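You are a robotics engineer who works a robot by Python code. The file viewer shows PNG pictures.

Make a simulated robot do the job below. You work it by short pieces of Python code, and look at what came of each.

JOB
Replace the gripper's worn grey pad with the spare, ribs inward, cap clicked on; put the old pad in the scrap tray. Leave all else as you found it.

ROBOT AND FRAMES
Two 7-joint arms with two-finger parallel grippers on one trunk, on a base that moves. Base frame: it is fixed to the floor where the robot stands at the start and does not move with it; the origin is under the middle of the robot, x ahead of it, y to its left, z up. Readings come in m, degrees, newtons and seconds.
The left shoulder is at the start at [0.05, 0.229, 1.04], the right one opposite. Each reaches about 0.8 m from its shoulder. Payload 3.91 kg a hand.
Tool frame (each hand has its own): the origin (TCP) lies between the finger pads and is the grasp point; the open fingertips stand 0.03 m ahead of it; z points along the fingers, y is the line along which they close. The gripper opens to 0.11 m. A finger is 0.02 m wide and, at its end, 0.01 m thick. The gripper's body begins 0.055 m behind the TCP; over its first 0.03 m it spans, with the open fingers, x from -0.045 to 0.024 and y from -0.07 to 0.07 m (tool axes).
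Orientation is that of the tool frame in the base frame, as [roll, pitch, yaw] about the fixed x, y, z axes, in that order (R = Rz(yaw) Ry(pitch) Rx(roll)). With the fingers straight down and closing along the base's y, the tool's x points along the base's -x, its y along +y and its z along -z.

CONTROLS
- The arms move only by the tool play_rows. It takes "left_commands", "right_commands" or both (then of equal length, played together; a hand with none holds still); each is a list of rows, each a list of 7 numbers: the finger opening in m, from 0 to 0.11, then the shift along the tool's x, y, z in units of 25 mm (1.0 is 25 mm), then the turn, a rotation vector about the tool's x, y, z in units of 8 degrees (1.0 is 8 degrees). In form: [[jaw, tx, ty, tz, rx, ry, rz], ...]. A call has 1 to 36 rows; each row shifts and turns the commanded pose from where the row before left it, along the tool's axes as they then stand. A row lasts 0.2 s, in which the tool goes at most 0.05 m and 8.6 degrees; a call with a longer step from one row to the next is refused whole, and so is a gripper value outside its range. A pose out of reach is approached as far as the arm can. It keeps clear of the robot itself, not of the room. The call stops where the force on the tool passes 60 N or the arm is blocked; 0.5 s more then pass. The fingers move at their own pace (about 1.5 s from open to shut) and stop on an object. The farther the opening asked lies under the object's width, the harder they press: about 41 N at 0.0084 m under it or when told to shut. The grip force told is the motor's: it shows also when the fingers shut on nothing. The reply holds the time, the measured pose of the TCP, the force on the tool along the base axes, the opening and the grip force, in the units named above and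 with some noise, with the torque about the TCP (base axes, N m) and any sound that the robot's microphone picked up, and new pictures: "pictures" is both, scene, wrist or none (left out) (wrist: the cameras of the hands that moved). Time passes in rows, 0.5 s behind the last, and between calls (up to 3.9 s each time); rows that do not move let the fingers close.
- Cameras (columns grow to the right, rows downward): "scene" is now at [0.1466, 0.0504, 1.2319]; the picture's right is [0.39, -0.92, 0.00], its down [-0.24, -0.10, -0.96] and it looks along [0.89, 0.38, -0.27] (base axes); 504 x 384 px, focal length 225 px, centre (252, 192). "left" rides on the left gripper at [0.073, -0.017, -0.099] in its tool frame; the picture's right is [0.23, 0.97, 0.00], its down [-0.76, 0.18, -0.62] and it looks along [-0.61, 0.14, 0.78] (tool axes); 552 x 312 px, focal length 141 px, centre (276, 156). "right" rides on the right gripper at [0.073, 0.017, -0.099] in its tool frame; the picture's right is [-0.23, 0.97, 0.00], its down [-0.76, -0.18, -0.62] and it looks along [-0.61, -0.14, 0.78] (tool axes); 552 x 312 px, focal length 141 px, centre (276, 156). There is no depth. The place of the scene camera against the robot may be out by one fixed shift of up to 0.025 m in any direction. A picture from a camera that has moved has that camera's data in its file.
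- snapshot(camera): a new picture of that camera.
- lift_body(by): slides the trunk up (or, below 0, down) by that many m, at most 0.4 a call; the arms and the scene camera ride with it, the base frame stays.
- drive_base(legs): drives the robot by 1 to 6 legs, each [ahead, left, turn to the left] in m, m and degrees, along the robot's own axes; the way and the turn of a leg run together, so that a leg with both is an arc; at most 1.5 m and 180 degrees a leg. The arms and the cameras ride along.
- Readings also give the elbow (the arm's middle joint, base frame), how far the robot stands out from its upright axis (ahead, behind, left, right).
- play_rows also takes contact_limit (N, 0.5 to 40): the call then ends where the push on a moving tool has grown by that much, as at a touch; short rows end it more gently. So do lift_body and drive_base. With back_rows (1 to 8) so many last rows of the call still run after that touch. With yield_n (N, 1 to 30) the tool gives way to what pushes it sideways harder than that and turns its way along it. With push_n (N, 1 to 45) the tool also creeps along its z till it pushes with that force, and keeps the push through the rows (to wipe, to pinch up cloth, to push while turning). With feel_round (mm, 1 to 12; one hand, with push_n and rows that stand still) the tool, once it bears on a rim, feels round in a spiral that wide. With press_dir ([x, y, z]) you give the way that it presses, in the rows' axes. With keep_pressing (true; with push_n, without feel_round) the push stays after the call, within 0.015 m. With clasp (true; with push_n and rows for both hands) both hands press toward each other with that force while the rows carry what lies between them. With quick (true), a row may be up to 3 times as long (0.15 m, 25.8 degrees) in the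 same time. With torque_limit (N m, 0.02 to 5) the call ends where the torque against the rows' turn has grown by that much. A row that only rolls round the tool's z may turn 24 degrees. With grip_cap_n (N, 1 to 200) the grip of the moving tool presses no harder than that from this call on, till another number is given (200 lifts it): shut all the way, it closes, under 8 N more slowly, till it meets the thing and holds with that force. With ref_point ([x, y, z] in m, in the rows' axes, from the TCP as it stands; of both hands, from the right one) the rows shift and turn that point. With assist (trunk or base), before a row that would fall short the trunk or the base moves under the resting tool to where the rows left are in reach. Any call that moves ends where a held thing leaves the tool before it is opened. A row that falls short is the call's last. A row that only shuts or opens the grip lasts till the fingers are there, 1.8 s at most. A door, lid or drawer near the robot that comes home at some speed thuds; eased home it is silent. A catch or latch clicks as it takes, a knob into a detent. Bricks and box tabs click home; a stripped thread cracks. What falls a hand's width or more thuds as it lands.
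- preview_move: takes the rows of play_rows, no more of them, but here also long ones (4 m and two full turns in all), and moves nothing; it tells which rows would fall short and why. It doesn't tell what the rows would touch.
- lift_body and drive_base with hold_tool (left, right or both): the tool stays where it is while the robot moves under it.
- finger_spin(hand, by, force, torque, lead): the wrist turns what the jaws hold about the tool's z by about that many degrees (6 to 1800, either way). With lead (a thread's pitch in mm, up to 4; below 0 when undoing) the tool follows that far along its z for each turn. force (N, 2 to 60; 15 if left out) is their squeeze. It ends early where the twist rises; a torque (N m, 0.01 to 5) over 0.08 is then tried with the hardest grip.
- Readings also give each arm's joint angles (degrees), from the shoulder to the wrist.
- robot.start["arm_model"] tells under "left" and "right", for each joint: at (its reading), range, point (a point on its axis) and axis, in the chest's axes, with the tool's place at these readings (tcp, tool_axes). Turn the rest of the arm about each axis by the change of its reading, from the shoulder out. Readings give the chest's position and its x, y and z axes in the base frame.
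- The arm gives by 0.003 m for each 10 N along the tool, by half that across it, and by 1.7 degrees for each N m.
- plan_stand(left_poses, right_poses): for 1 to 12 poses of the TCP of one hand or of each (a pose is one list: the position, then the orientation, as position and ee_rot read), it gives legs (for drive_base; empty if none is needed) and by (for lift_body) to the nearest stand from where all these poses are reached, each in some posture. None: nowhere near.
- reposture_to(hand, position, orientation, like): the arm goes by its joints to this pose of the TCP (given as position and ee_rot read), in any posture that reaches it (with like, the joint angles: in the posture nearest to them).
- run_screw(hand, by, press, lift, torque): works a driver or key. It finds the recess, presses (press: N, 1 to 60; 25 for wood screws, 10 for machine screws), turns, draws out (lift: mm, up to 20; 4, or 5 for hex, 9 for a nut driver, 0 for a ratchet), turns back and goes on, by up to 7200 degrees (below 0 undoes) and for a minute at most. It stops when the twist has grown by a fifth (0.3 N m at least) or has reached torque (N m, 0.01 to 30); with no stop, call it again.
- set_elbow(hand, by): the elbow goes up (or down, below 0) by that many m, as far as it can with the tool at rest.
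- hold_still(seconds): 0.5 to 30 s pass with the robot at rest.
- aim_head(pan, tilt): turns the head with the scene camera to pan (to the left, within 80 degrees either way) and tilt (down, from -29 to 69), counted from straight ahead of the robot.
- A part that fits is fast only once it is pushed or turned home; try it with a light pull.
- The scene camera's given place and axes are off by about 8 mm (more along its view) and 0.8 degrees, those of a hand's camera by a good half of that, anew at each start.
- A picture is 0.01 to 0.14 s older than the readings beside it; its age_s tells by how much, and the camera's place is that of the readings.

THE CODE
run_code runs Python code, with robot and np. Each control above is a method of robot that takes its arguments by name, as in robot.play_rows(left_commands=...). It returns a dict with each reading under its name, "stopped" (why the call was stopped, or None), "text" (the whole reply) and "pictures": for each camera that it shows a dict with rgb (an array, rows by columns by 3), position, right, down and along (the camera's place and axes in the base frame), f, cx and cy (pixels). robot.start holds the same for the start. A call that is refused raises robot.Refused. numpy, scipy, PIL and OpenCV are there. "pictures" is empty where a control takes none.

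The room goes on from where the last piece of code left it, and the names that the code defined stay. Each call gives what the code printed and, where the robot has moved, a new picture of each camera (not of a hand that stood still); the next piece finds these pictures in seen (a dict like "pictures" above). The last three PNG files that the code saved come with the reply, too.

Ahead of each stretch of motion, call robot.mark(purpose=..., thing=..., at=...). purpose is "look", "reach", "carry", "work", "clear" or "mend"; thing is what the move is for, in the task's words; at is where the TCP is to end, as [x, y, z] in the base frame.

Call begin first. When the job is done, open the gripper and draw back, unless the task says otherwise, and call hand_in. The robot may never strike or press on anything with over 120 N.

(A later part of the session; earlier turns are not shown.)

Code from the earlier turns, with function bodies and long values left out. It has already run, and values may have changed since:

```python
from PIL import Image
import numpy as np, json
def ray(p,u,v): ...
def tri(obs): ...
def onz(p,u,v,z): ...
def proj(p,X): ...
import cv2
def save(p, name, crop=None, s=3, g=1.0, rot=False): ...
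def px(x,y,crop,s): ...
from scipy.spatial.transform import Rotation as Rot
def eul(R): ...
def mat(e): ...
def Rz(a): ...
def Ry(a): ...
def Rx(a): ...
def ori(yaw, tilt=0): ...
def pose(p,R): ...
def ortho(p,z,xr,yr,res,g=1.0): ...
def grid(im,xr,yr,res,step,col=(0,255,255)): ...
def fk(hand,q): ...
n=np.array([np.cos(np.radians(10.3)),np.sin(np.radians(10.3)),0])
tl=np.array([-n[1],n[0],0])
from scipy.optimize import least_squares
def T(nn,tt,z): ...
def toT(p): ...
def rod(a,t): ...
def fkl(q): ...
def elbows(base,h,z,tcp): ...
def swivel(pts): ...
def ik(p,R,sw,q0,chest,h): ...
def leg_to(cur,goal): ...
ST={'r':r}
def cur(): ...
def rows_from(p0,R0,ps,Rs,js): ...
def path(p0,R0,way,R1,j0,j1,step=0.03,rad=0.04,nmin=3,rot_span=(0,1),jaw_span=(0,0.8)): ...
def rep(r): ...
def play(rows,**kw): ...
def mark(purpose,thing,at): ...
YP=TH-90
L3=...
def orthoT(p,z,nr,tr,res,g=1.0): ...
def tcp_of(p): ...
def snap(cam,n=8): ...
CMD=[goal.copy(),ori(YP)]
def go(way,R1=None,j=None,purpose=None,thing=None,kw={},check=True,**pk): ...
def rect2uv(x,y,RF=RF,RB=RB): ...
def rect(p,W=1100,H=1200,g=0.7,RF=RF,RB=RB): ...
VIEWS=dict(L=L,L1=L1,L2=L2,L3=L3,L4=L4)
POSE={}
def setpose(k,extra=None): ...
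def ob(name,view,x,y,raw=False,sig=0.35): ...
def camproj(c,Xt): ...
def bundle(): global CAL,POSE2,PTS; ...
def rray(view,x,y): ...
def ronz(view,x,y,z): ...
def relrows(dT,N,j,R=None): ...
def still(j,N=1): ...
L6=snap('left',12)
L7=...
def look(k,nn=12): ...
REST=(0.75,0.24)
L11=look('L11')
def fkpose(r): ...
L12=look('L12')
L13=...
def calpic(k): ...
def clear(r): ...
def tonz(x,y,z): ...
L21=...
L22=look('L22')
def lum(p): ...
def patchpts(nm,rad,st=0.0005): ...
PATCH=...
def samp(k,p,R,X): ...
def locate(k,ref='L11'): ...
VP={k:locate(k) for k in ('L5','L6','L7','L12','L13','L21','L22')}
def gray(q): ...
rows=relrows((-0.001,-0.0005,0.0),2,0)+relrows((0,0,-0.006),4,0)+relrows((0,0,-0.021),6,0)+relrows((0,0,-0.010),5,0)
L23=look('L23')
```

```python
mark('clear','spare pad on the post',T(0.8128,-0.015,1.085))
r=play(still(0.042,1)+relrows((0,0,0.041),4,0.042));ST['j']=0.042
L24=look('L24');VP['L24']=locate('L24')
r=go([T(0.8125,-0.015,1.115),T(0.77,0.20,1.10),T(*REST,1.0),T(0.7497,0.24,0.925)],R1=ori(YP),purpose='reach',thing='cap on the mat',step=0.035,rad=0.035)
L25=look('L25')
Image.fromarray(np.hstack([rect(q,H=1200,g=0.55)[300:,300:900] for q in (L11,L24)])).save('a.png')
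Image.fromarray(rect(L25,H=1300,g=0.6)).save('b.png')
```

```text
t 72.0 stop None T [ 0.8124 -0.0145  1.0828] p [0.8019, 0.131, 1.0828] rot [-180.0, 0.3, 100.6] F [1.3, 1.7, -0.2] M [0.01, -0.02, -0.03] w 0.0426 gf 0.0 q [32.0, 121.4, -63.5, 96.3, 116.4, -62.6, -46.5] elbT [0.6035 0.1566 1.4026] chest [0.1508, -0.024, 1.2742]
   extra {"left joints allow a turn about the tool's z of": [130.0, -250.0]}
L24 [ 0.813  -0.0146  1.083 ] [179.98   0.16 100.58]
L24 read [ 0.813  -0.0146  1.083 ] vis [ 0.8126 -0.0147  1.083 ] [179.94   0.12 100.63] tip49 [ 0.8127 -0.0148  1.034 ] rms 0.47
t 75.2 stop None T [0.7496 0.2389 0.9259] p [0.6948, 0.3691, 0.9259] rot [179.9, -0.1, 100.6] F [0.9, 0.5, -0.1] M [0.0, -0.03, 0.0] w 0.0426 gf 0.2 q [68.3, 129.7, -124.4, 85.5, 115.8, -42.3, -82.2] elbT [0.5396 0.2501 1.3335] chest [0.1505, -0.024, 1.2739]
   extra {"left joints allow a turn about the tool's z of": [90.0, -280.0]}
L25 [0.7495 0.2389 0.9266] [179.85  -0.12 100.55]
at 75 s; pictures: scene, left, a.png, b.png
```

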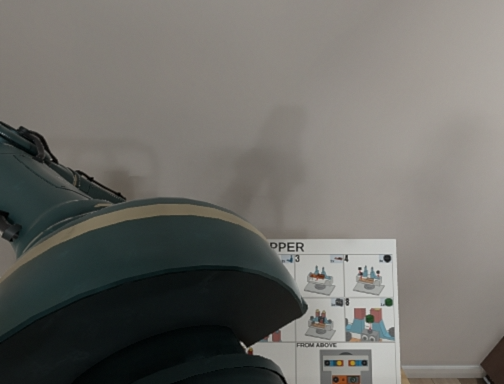

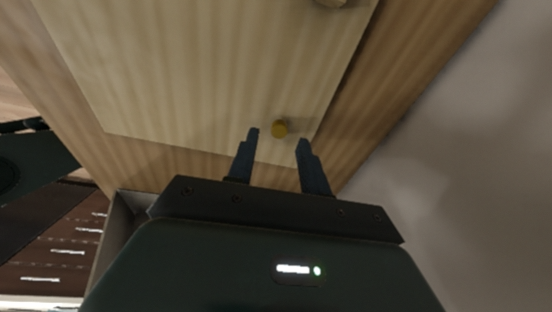

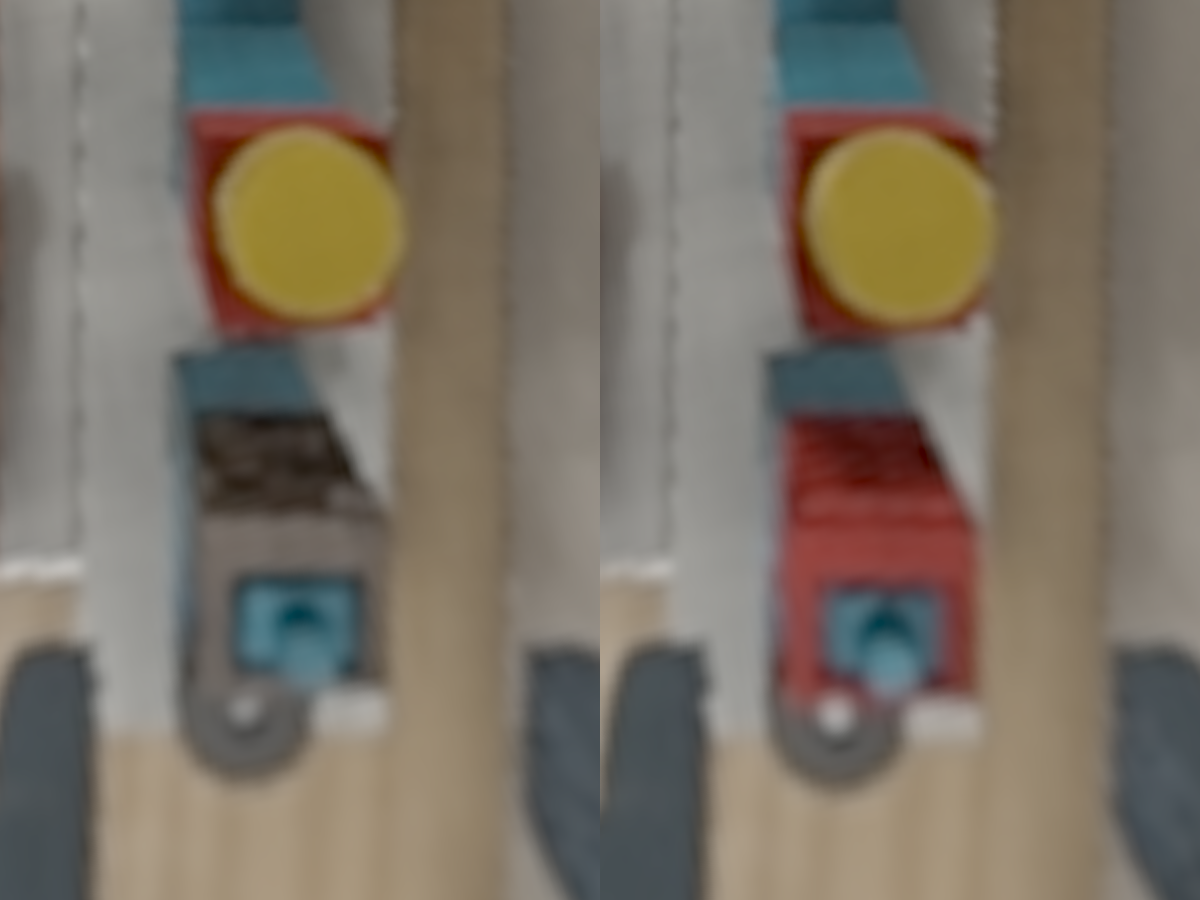

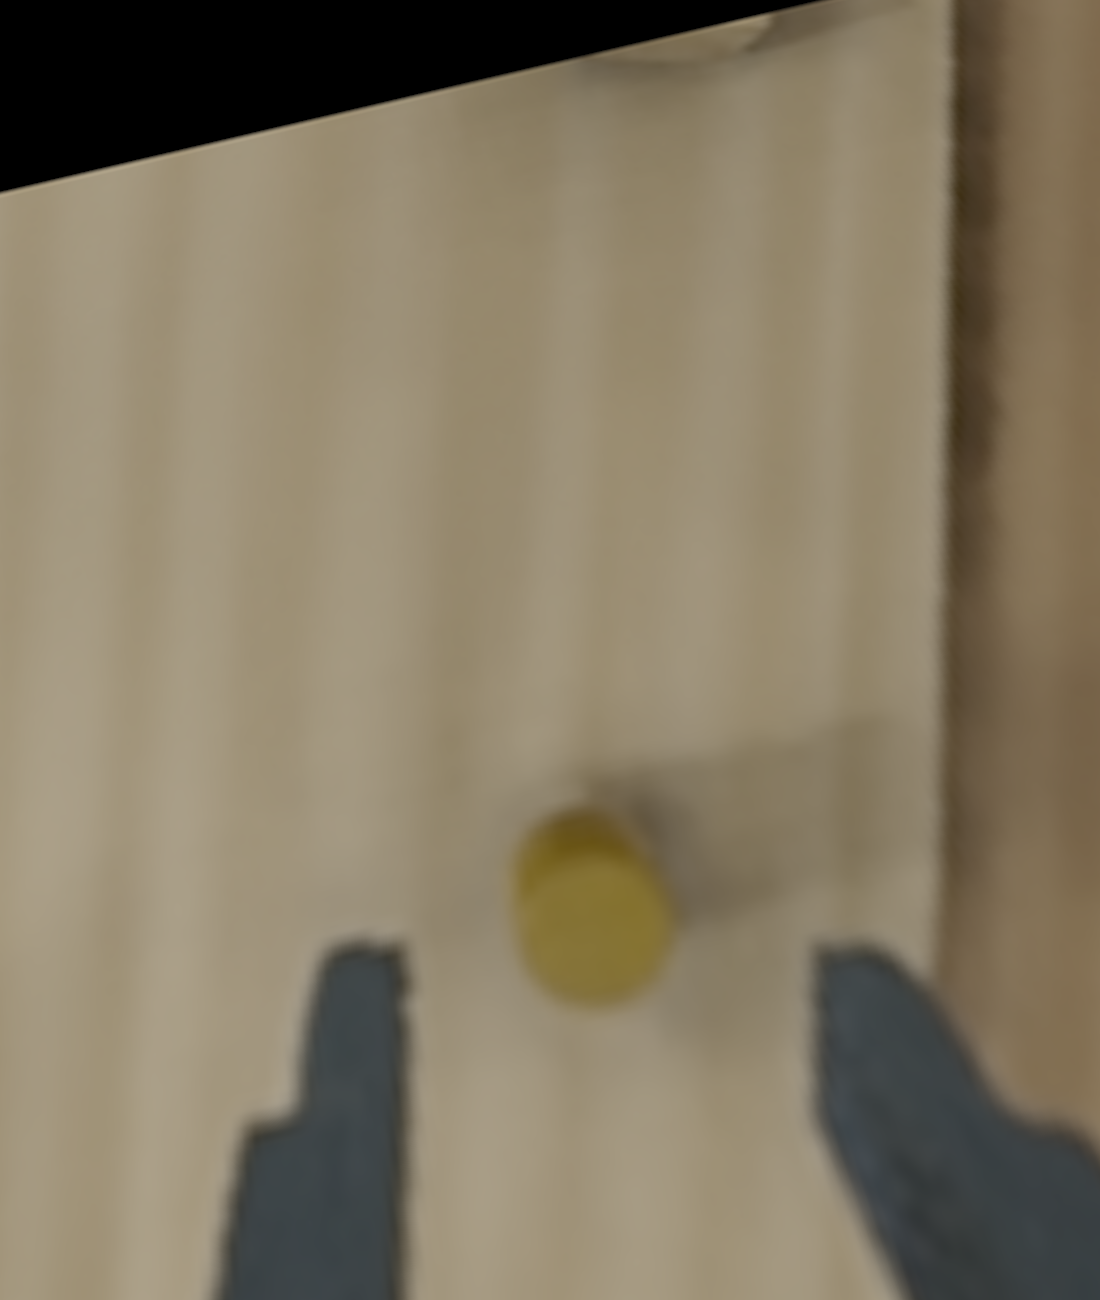

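```python
print(toT(ronz('L25',594,932,0.8795)),toT(ronz('L10',628,1082,0.8795)))
goal=T(0.7497,0.2400,0.9000)
mark('reach','cap on the mat',goal)
r=play(path(CMD[0],CMD[1],[goal],ori(YP),0.042,0.032,step=0.012)+still(0.0,3),grip_cap_n=200);ST['j']=0.0
L26=look('L26')
if 0.015<r['left_width']<0.022:
    r=go([T(*REST,1.02),T(0.77,0.20,1.11),T(0.8125,-0.0152,1.125),T(0.8125,-0.0152,1.085)],R1=ori(YP),purpose='carry',thing='cap to the stud over the new pad',step=0.035,rad=0.035)
    L27=look('L27');VP['L27']=locate('L27')
    Image.fromarray(np.hstack([rect(q,H=1300)[700:,400:850] for q in (L6,L7,L26,L27)])).save('a.png')
```

```text
[0.7507 0.2405 0.8795] [0.7504 0.2406 0.8795]
t 77.6 stop None T [0.7499 0.24   0.9005] p [0.6949, 0.3702, 0.9005] rot [-179.9, 0.0, 100.1] F [1.3, 0.1, 3.7] M [0.0, -0.02, 0.0] w 0.0188 gf 41.1 q [72.9, 127.3, -130.0, 82.2, 116.0, -40.5, -83.7] elbT [0.5465 0.2469 1.3141] chest [0.1502, -0.0243, 1.2739]
   extra {'left_mean force': [1.18, -0.3, 3.6], 'right_mean force': [-0.14, 0.2, -0.03], "left joints allow a turn about the tool's z of": [90.0, -280.0]}
L26 [0.7496 0.2406 0.9004] [-179.91    0.03  100.04]
t 81.4 stop None T [ 0.8117 -0.0147  1.0837] p [0.8012, 0.1307, 1.0837] rot [-179.7, 0.0, 100.5] F [-0.5, 0.2, 0.2] M [0.0, -0.01, -0.02] w 0.0188 gf 40.5 q [30.4, 121.6, -62.8, 96.2, 117.3, -62.2, -46.9] elbT [0.6057 0.1586 1.4043] chest [0.1504, -0.024, 1.2739]
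   extra {"left joints allow a turn about the tool's z of": [130.0, -250.0]}
L27 [ 0.8126 -0.0148  1.0832] [-179.8    -0.07  100.55]
L27 read [ 0.8126 -0.0148  1.0832] vis [ 0.8127 -0.0153  1.0828] [-179.87   -0.17  100.33] tip49 [ 0.8126 -0.0151  1.0338] rms 0.96
at 81 s; pictures: scene, left, a.png
```

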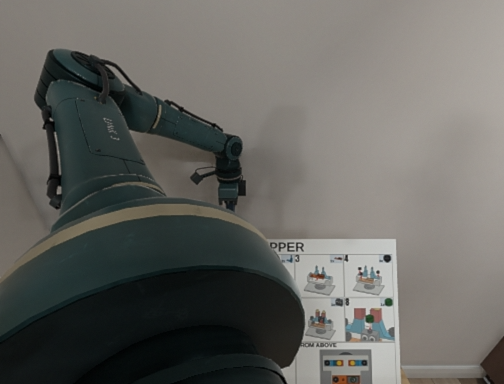

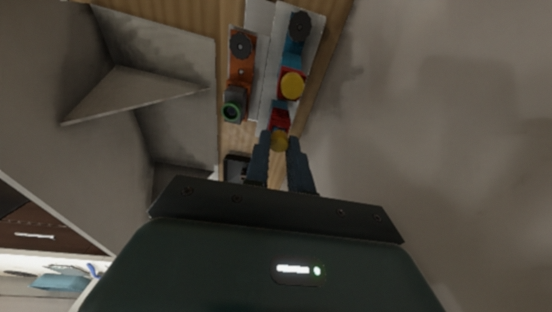

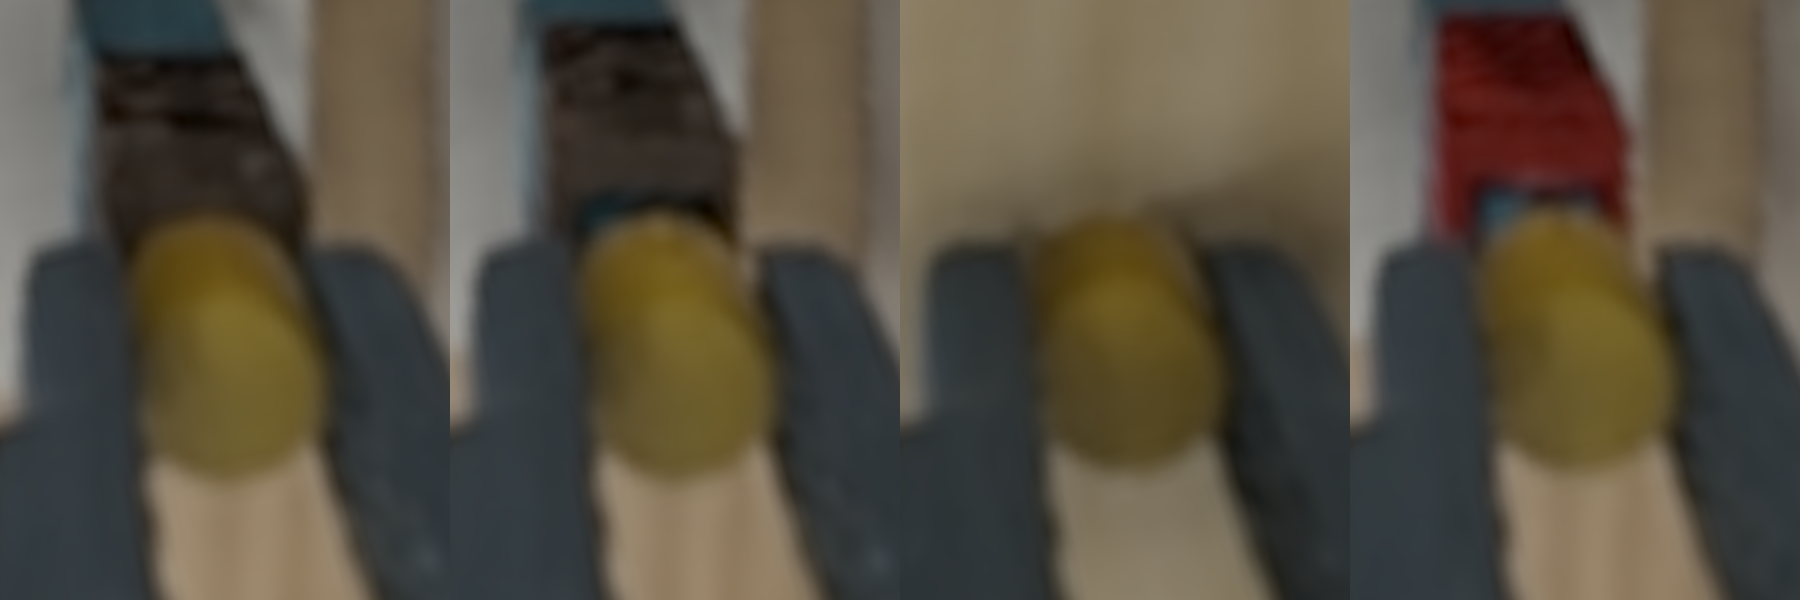

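```python
mark('work','click the cap on',T(0.8126,-0.016,1.066))
r=play(relrows((0,-0.0007,-0.004),2,0)+relrows((0,0,-0.016),11,0),contact_limit=6)
L28=look('L28');VP['L28']=locate('L28')
Image.fromarray(np.hstack([rect(q,H=1300)[350:,400:850] for q in (L6,L27,L28)])).save('a.png')
```

```text
t 84.6 stop stopped in row 13 (left hand): the force on the tool changed by as much as was asked; the commanded pose now lies on the row's line, as far along as the tool got T [ 0.8121 -0.0154  1.0658] p [0.8018, 0.1301, 1.0658] rot [-179.8, 0.0, 100.5] F [0.6, -0.4, 3.2] M [0.0, -0.04, -0.01] w 0.0188 gf 41.0 q [30.2, 120.0, -64.3, 96.1, 116.3, -60.2, -46.4] elbT [0.6106 0.1493 1.3981] chest [0.1501, -0.0241, 1.2739]
   extra {"left joints allow a turn about the tool's z of": [130.0, -250.0], 'heard': 'snap', 'stopped in row 13 (left hand)': "the force on the tool changed by as much as was asked; the commanded pose now lies on the row's line, as far along as the tool got"}
L28 [ 0.8121 -0.0151  1.0664] [-179.87   -0.04  100.5 ]
L28 read [ 0.8121 -0.0151  1.0664] vis [ 0.8126 -0.0159  1.0667] [-179.89   -0.14  100.55] tip49 [ 0.8125 -0.0158  1.0177] rms 1.03
at 85 s; pictures: scene, left, a.png
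```

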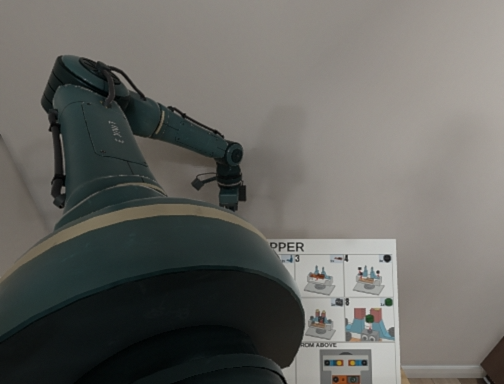

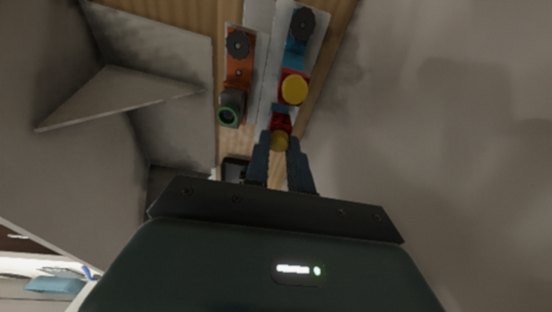

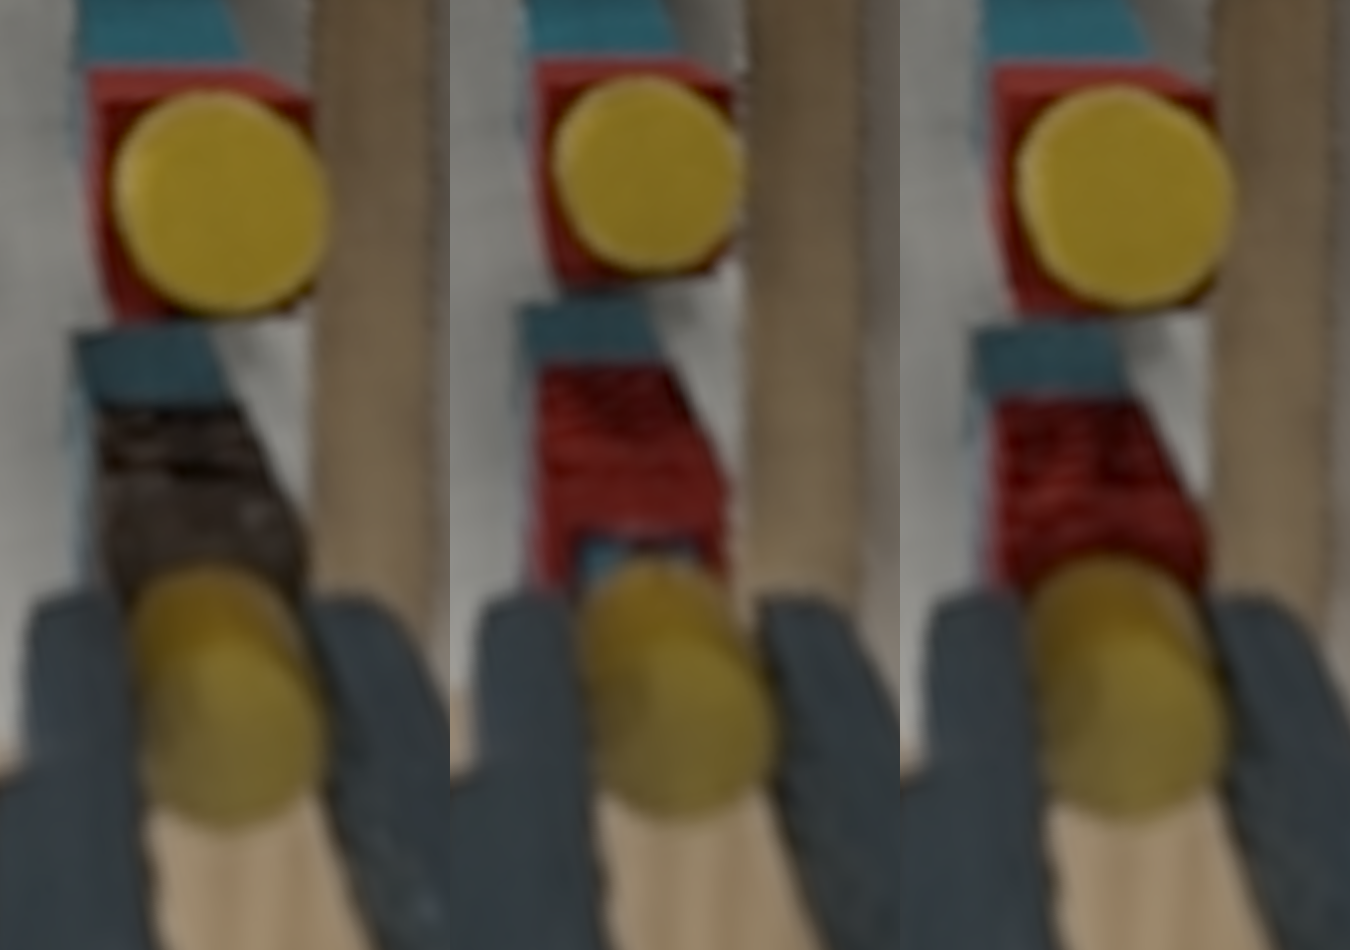

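```python
mark('work','press the cap home and try it with a light pull',T(0.8126,-0.016,1.066))
r=play(relrows((0,0,-0.002),2,0)+still(0,3))
F=r['left_mean force'][2];up=min(0.0042,max(0.001,(F+2.2)*0.0003));print(F,up)
r=play(relrows((0,0,up),3,0)+still(0,4))
L29=look('L29');VP['L29']=locate('L29')
```

```text
t 85.7 stop None T [ 0.8121 -0.0154  1.0658] p [0.8018, 0.1301, 1.0658] rot [-179.8, 0.0, 100.5] F [0.9, -0.1, 4.4] M [0.03, -0.01, -0.04] w 0.0188 gf 41.0 q [30.2, 120.0, -64.3, 96.0, 116.3, -60.1, -46.4] elbT [0.6141 0.1555 1.4006] chest [0.1512, -0.0228, 1.2741]
   extra {'left_mean force': [0.49, -0.07, 4.3], 'right_mean force': [0.08, -0.18, 0.1], "left joints allow a turn about the tool's z of": [130.0, -250.0]}
4.3 0.00195
t 87.2 stop None T [ 0.8121 -0.0154  1.0658] p [0.8018, 0.1301, 1.0658] rot [-179.7, 0.0, 100.5] F [0.5, 0.9, 2.7] M [0.0, 0.02, 0.02] w 0.0188 gf 41.2 q [30.2, 120.0, -64.3, 96.1, 116.3, -60.2, -46.4] elbT [0.611  0.1516 1.3977] chest [0.1515, -0.0227, 1.2741]
   extra {'left_mean force': [0.08, -0.01, 2.95], 'right_mean force': [-0.02, -0.06, -0.04], "left joints allow a turn about the tool's z of": [130.0, -250.0]}
L29 [ 0.8121 -0.0151  1.0664] [-179.86   -0.04  100.5 ]
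L29 read [ 0.8121 -0.0151  1.0664] vis [ 0.8126 -0.0159  1.0667] [-179.89   -0.16  100.53] tip49 [ 0.8125 -0.0158  1.0177] rms 1.02
at 87 s; pictures: scene
```

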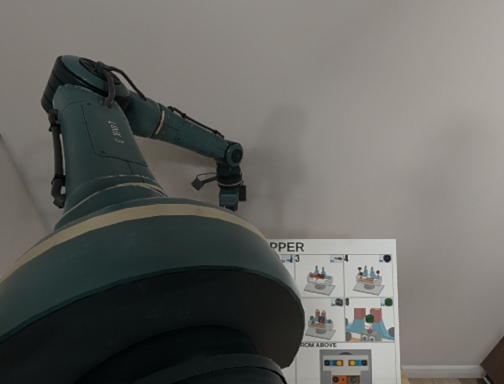

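```python
r=play(relrows((0,0,0.0036),9,0)+still(0,3),contact_limit=5)
L30=look('L30');VP['L30']=locate('L30')
```

```text
t 89.3 stop stopped in row 8 (left hand): the force on the tool changed by as much as was asked; the commanded pose now lies on the row's line, as far along as the tool got T [ 0.8122 -0.0154  1.0658] p [0.8019, 0.1301, 1.0658] rot [-179.7, 0.0, 100.5] F [-0.6, 0.2, -0.4] M [0.0, 0.02, -0.01] w 0.0188 gf 41.0 q [30.3, 120.0, -64.3, 96.1, 116.3, -60.3, -46.4] elbT [0.6079 0.1536 1.3989] chest [0.1517, -0.0226, 1.2742]
   extra {"left joints allow a turn about the tool's z of": [130.0, -250.0], 'stopped in row 8 (left hand)': "the force on the tool changed by as much as was asked; the commanded pose now lies on the row's line, as far along as the tool got"}
L30 [ 0.8122 -0.015   1.0664] [-179.78   -0.03  100.5 ]
L30 read [ 0.8122 -0.015   1.0664] vis [ 0.8126 -0.016   1.0667] [-179.81   -0.15  100.54] tip49 [ 0.8125 -0.0158  1.0177] rms 1.07
at 89 s; pictures: scene
```

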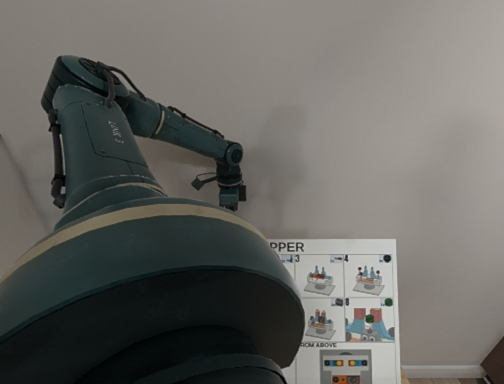

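```python
goal=T(0.77,-0.015,1.23)
mark('clear','cap and gripper',goal)
rows=still(0.045,1)+path(CMD[0],CMD[1],[T(0.812,-0.015,1.14),goal],ori(YP),0.045,0.11,step=0.03,jaw_span=(0.2,1))
r=play(rows);ST['j']=0.11
L31=look('L31')
Image.fromarray(np.hstack([rect(q,H=1300,g=0.6)[:,100:950] for q in (L3,L31)])).save('a.png')
for nm in ('nutO','nutL','nutR','capL','capR','green','foot'):
    uv=camproj(CAL,POSE['L31'][1].T@(PTS[nm]-POSE['L31'][0]));print(nm,uv.round(1))
im=cv2.resize(L31['rgb'][0:190,200:380].astype(np.float32),None,fx=7,fy=7,interpolation=cv2.INTER_CUBIC);im=(255*(np.clip(im,0,255)/255)**0.65).astype(np.uint8)
for nm in ('nutO','nutL','nutR','capL','capR','green','foot'):
    uv=camproj(CAL,POSE['L31'][1].T@(PTS[nm]-POSE['L31'][0]));cv2.drawMarker(im,(int((uv[0]-200+.5)*7),int((uv[1]+.5)*7)),(255,0,255),0,12,1)
Image.fromarray(im).save('b.png')
```

```text
t 92.0 stop None T [ 0.7694 -0.0158  1.2311] p [0.7598, 0.122, 1.2311] rot [179.9, 0.0, 100.5] F [-0.5, 0.5, 0.3] M [-0.01, -0.03, -0.02] w 0.1099 gf 0.0 q [35.6, 135.6, -48.4, 100.8, 124.6, -81.5, -45.6] elbT [0.5425 0.1812 1.454 ] chest [0.1505, -0.0229, 1.2741]
   extra {"left joints allow a turn about the tool's z of": [130.0, -230.0]}
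L31 [ 0.77   -0.0161  1.2313] [179.99   0.   100.49]
nutO [275.9  50.7]
nutL [310.8  40.2]
nutR [289.1 110.7]
capL [308.4  72. ]
capR [298.2 101.9]
green [268.7  89.4]
foot [251.   44.5]
at 92 s; pictures: scene, left, a.png, b.png
```

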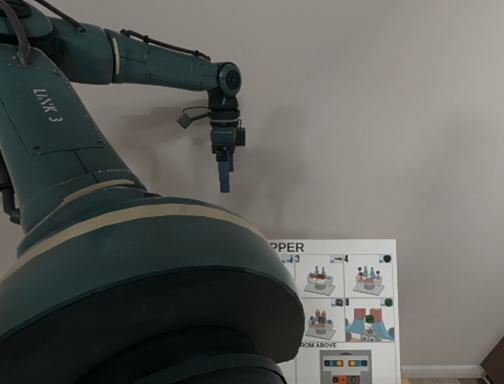

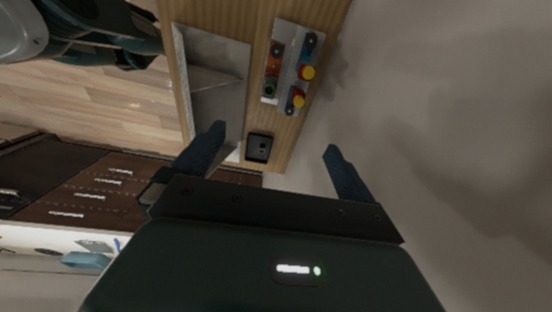

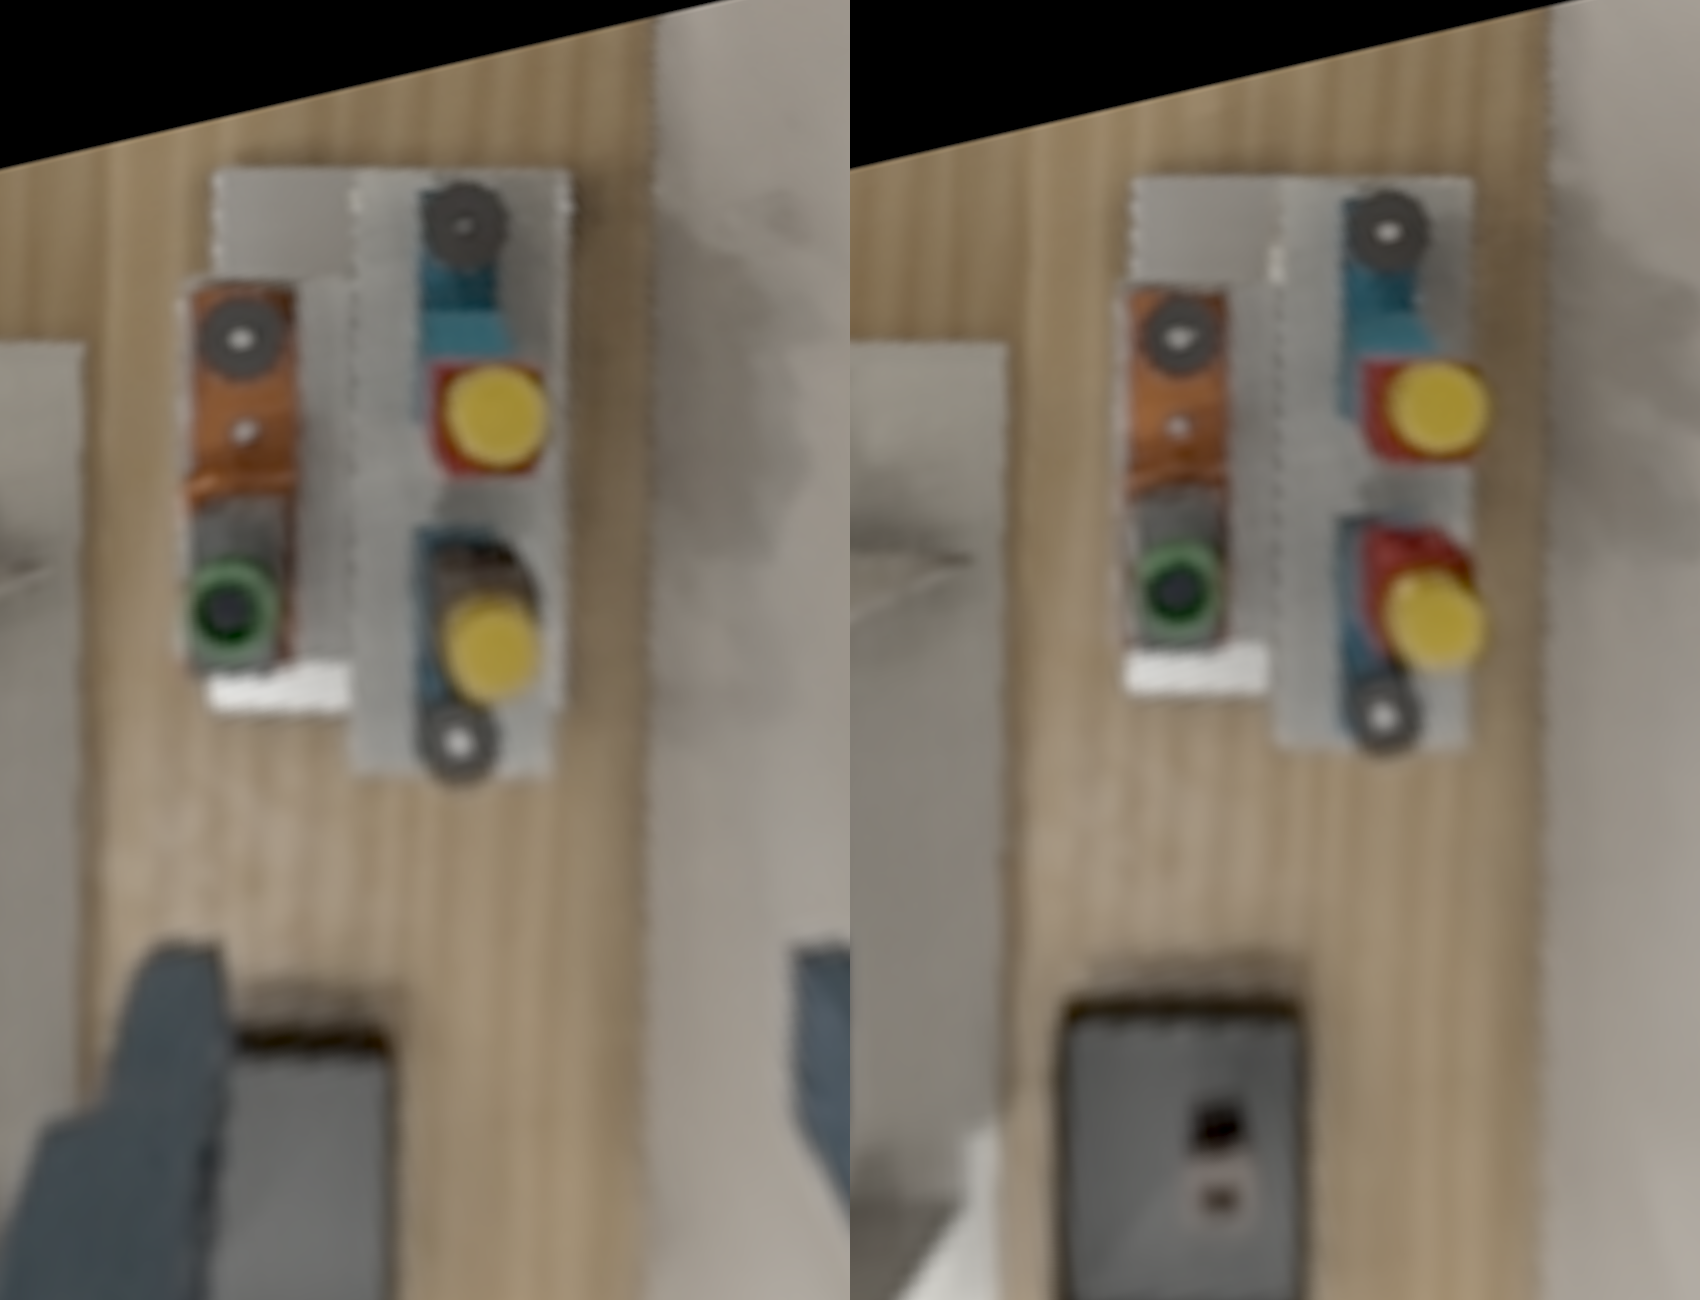

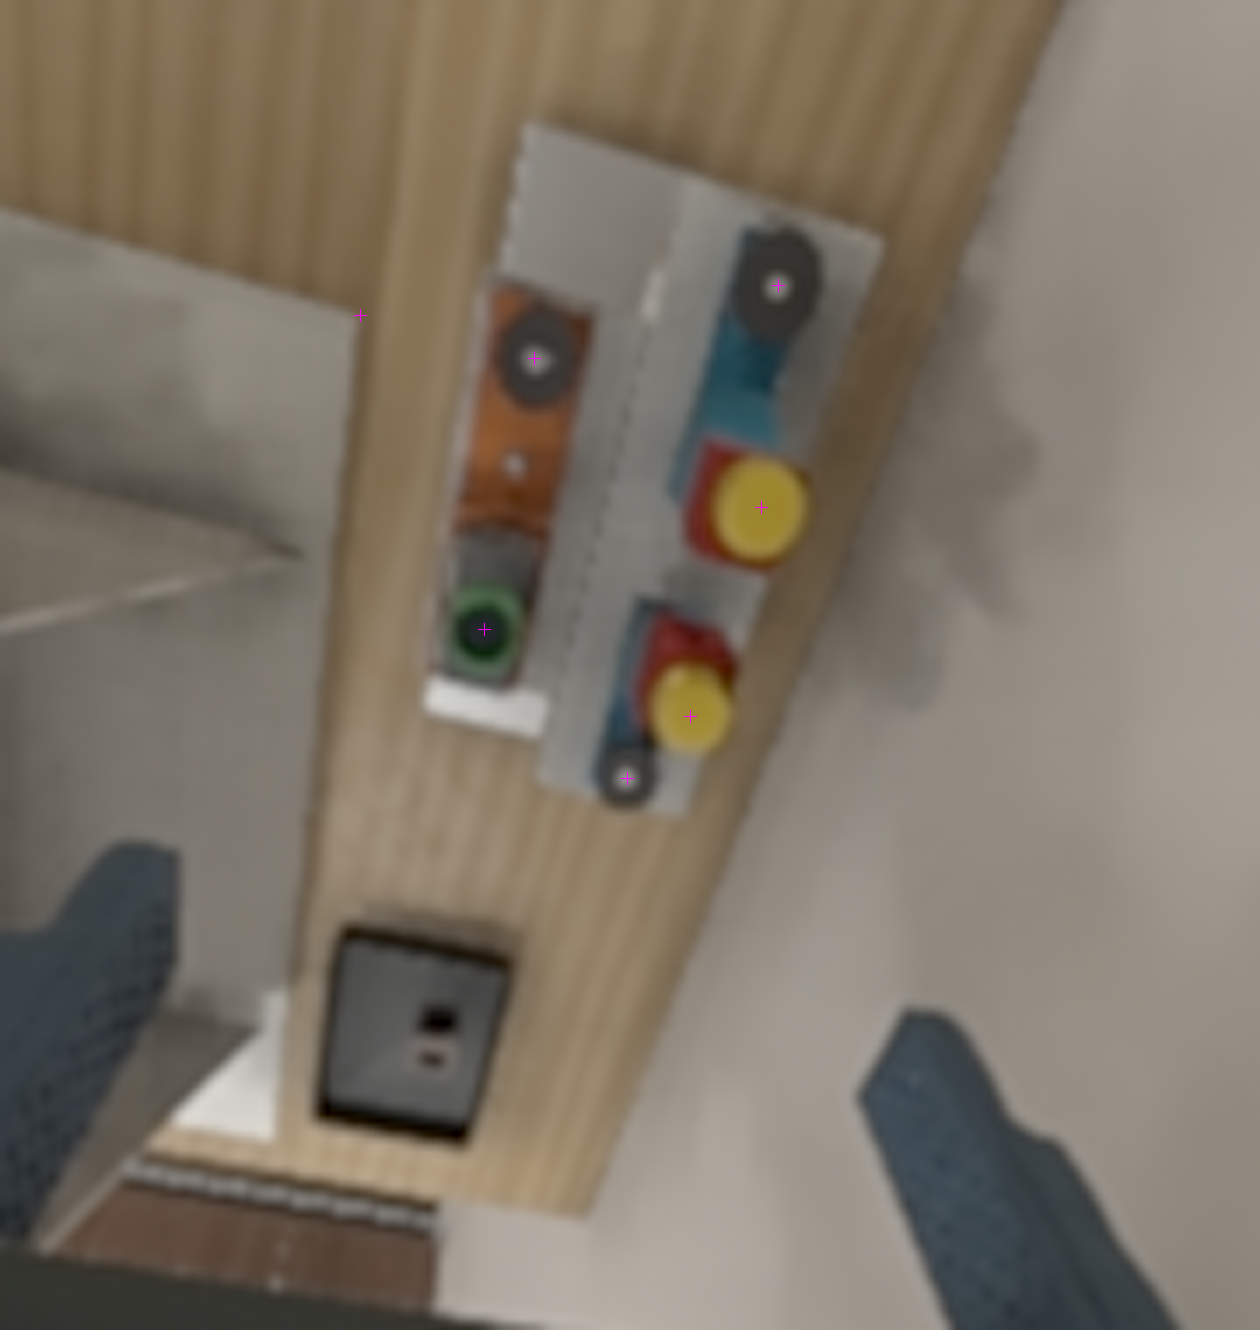

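Request:
hand_in()

```text
Handed in.
```

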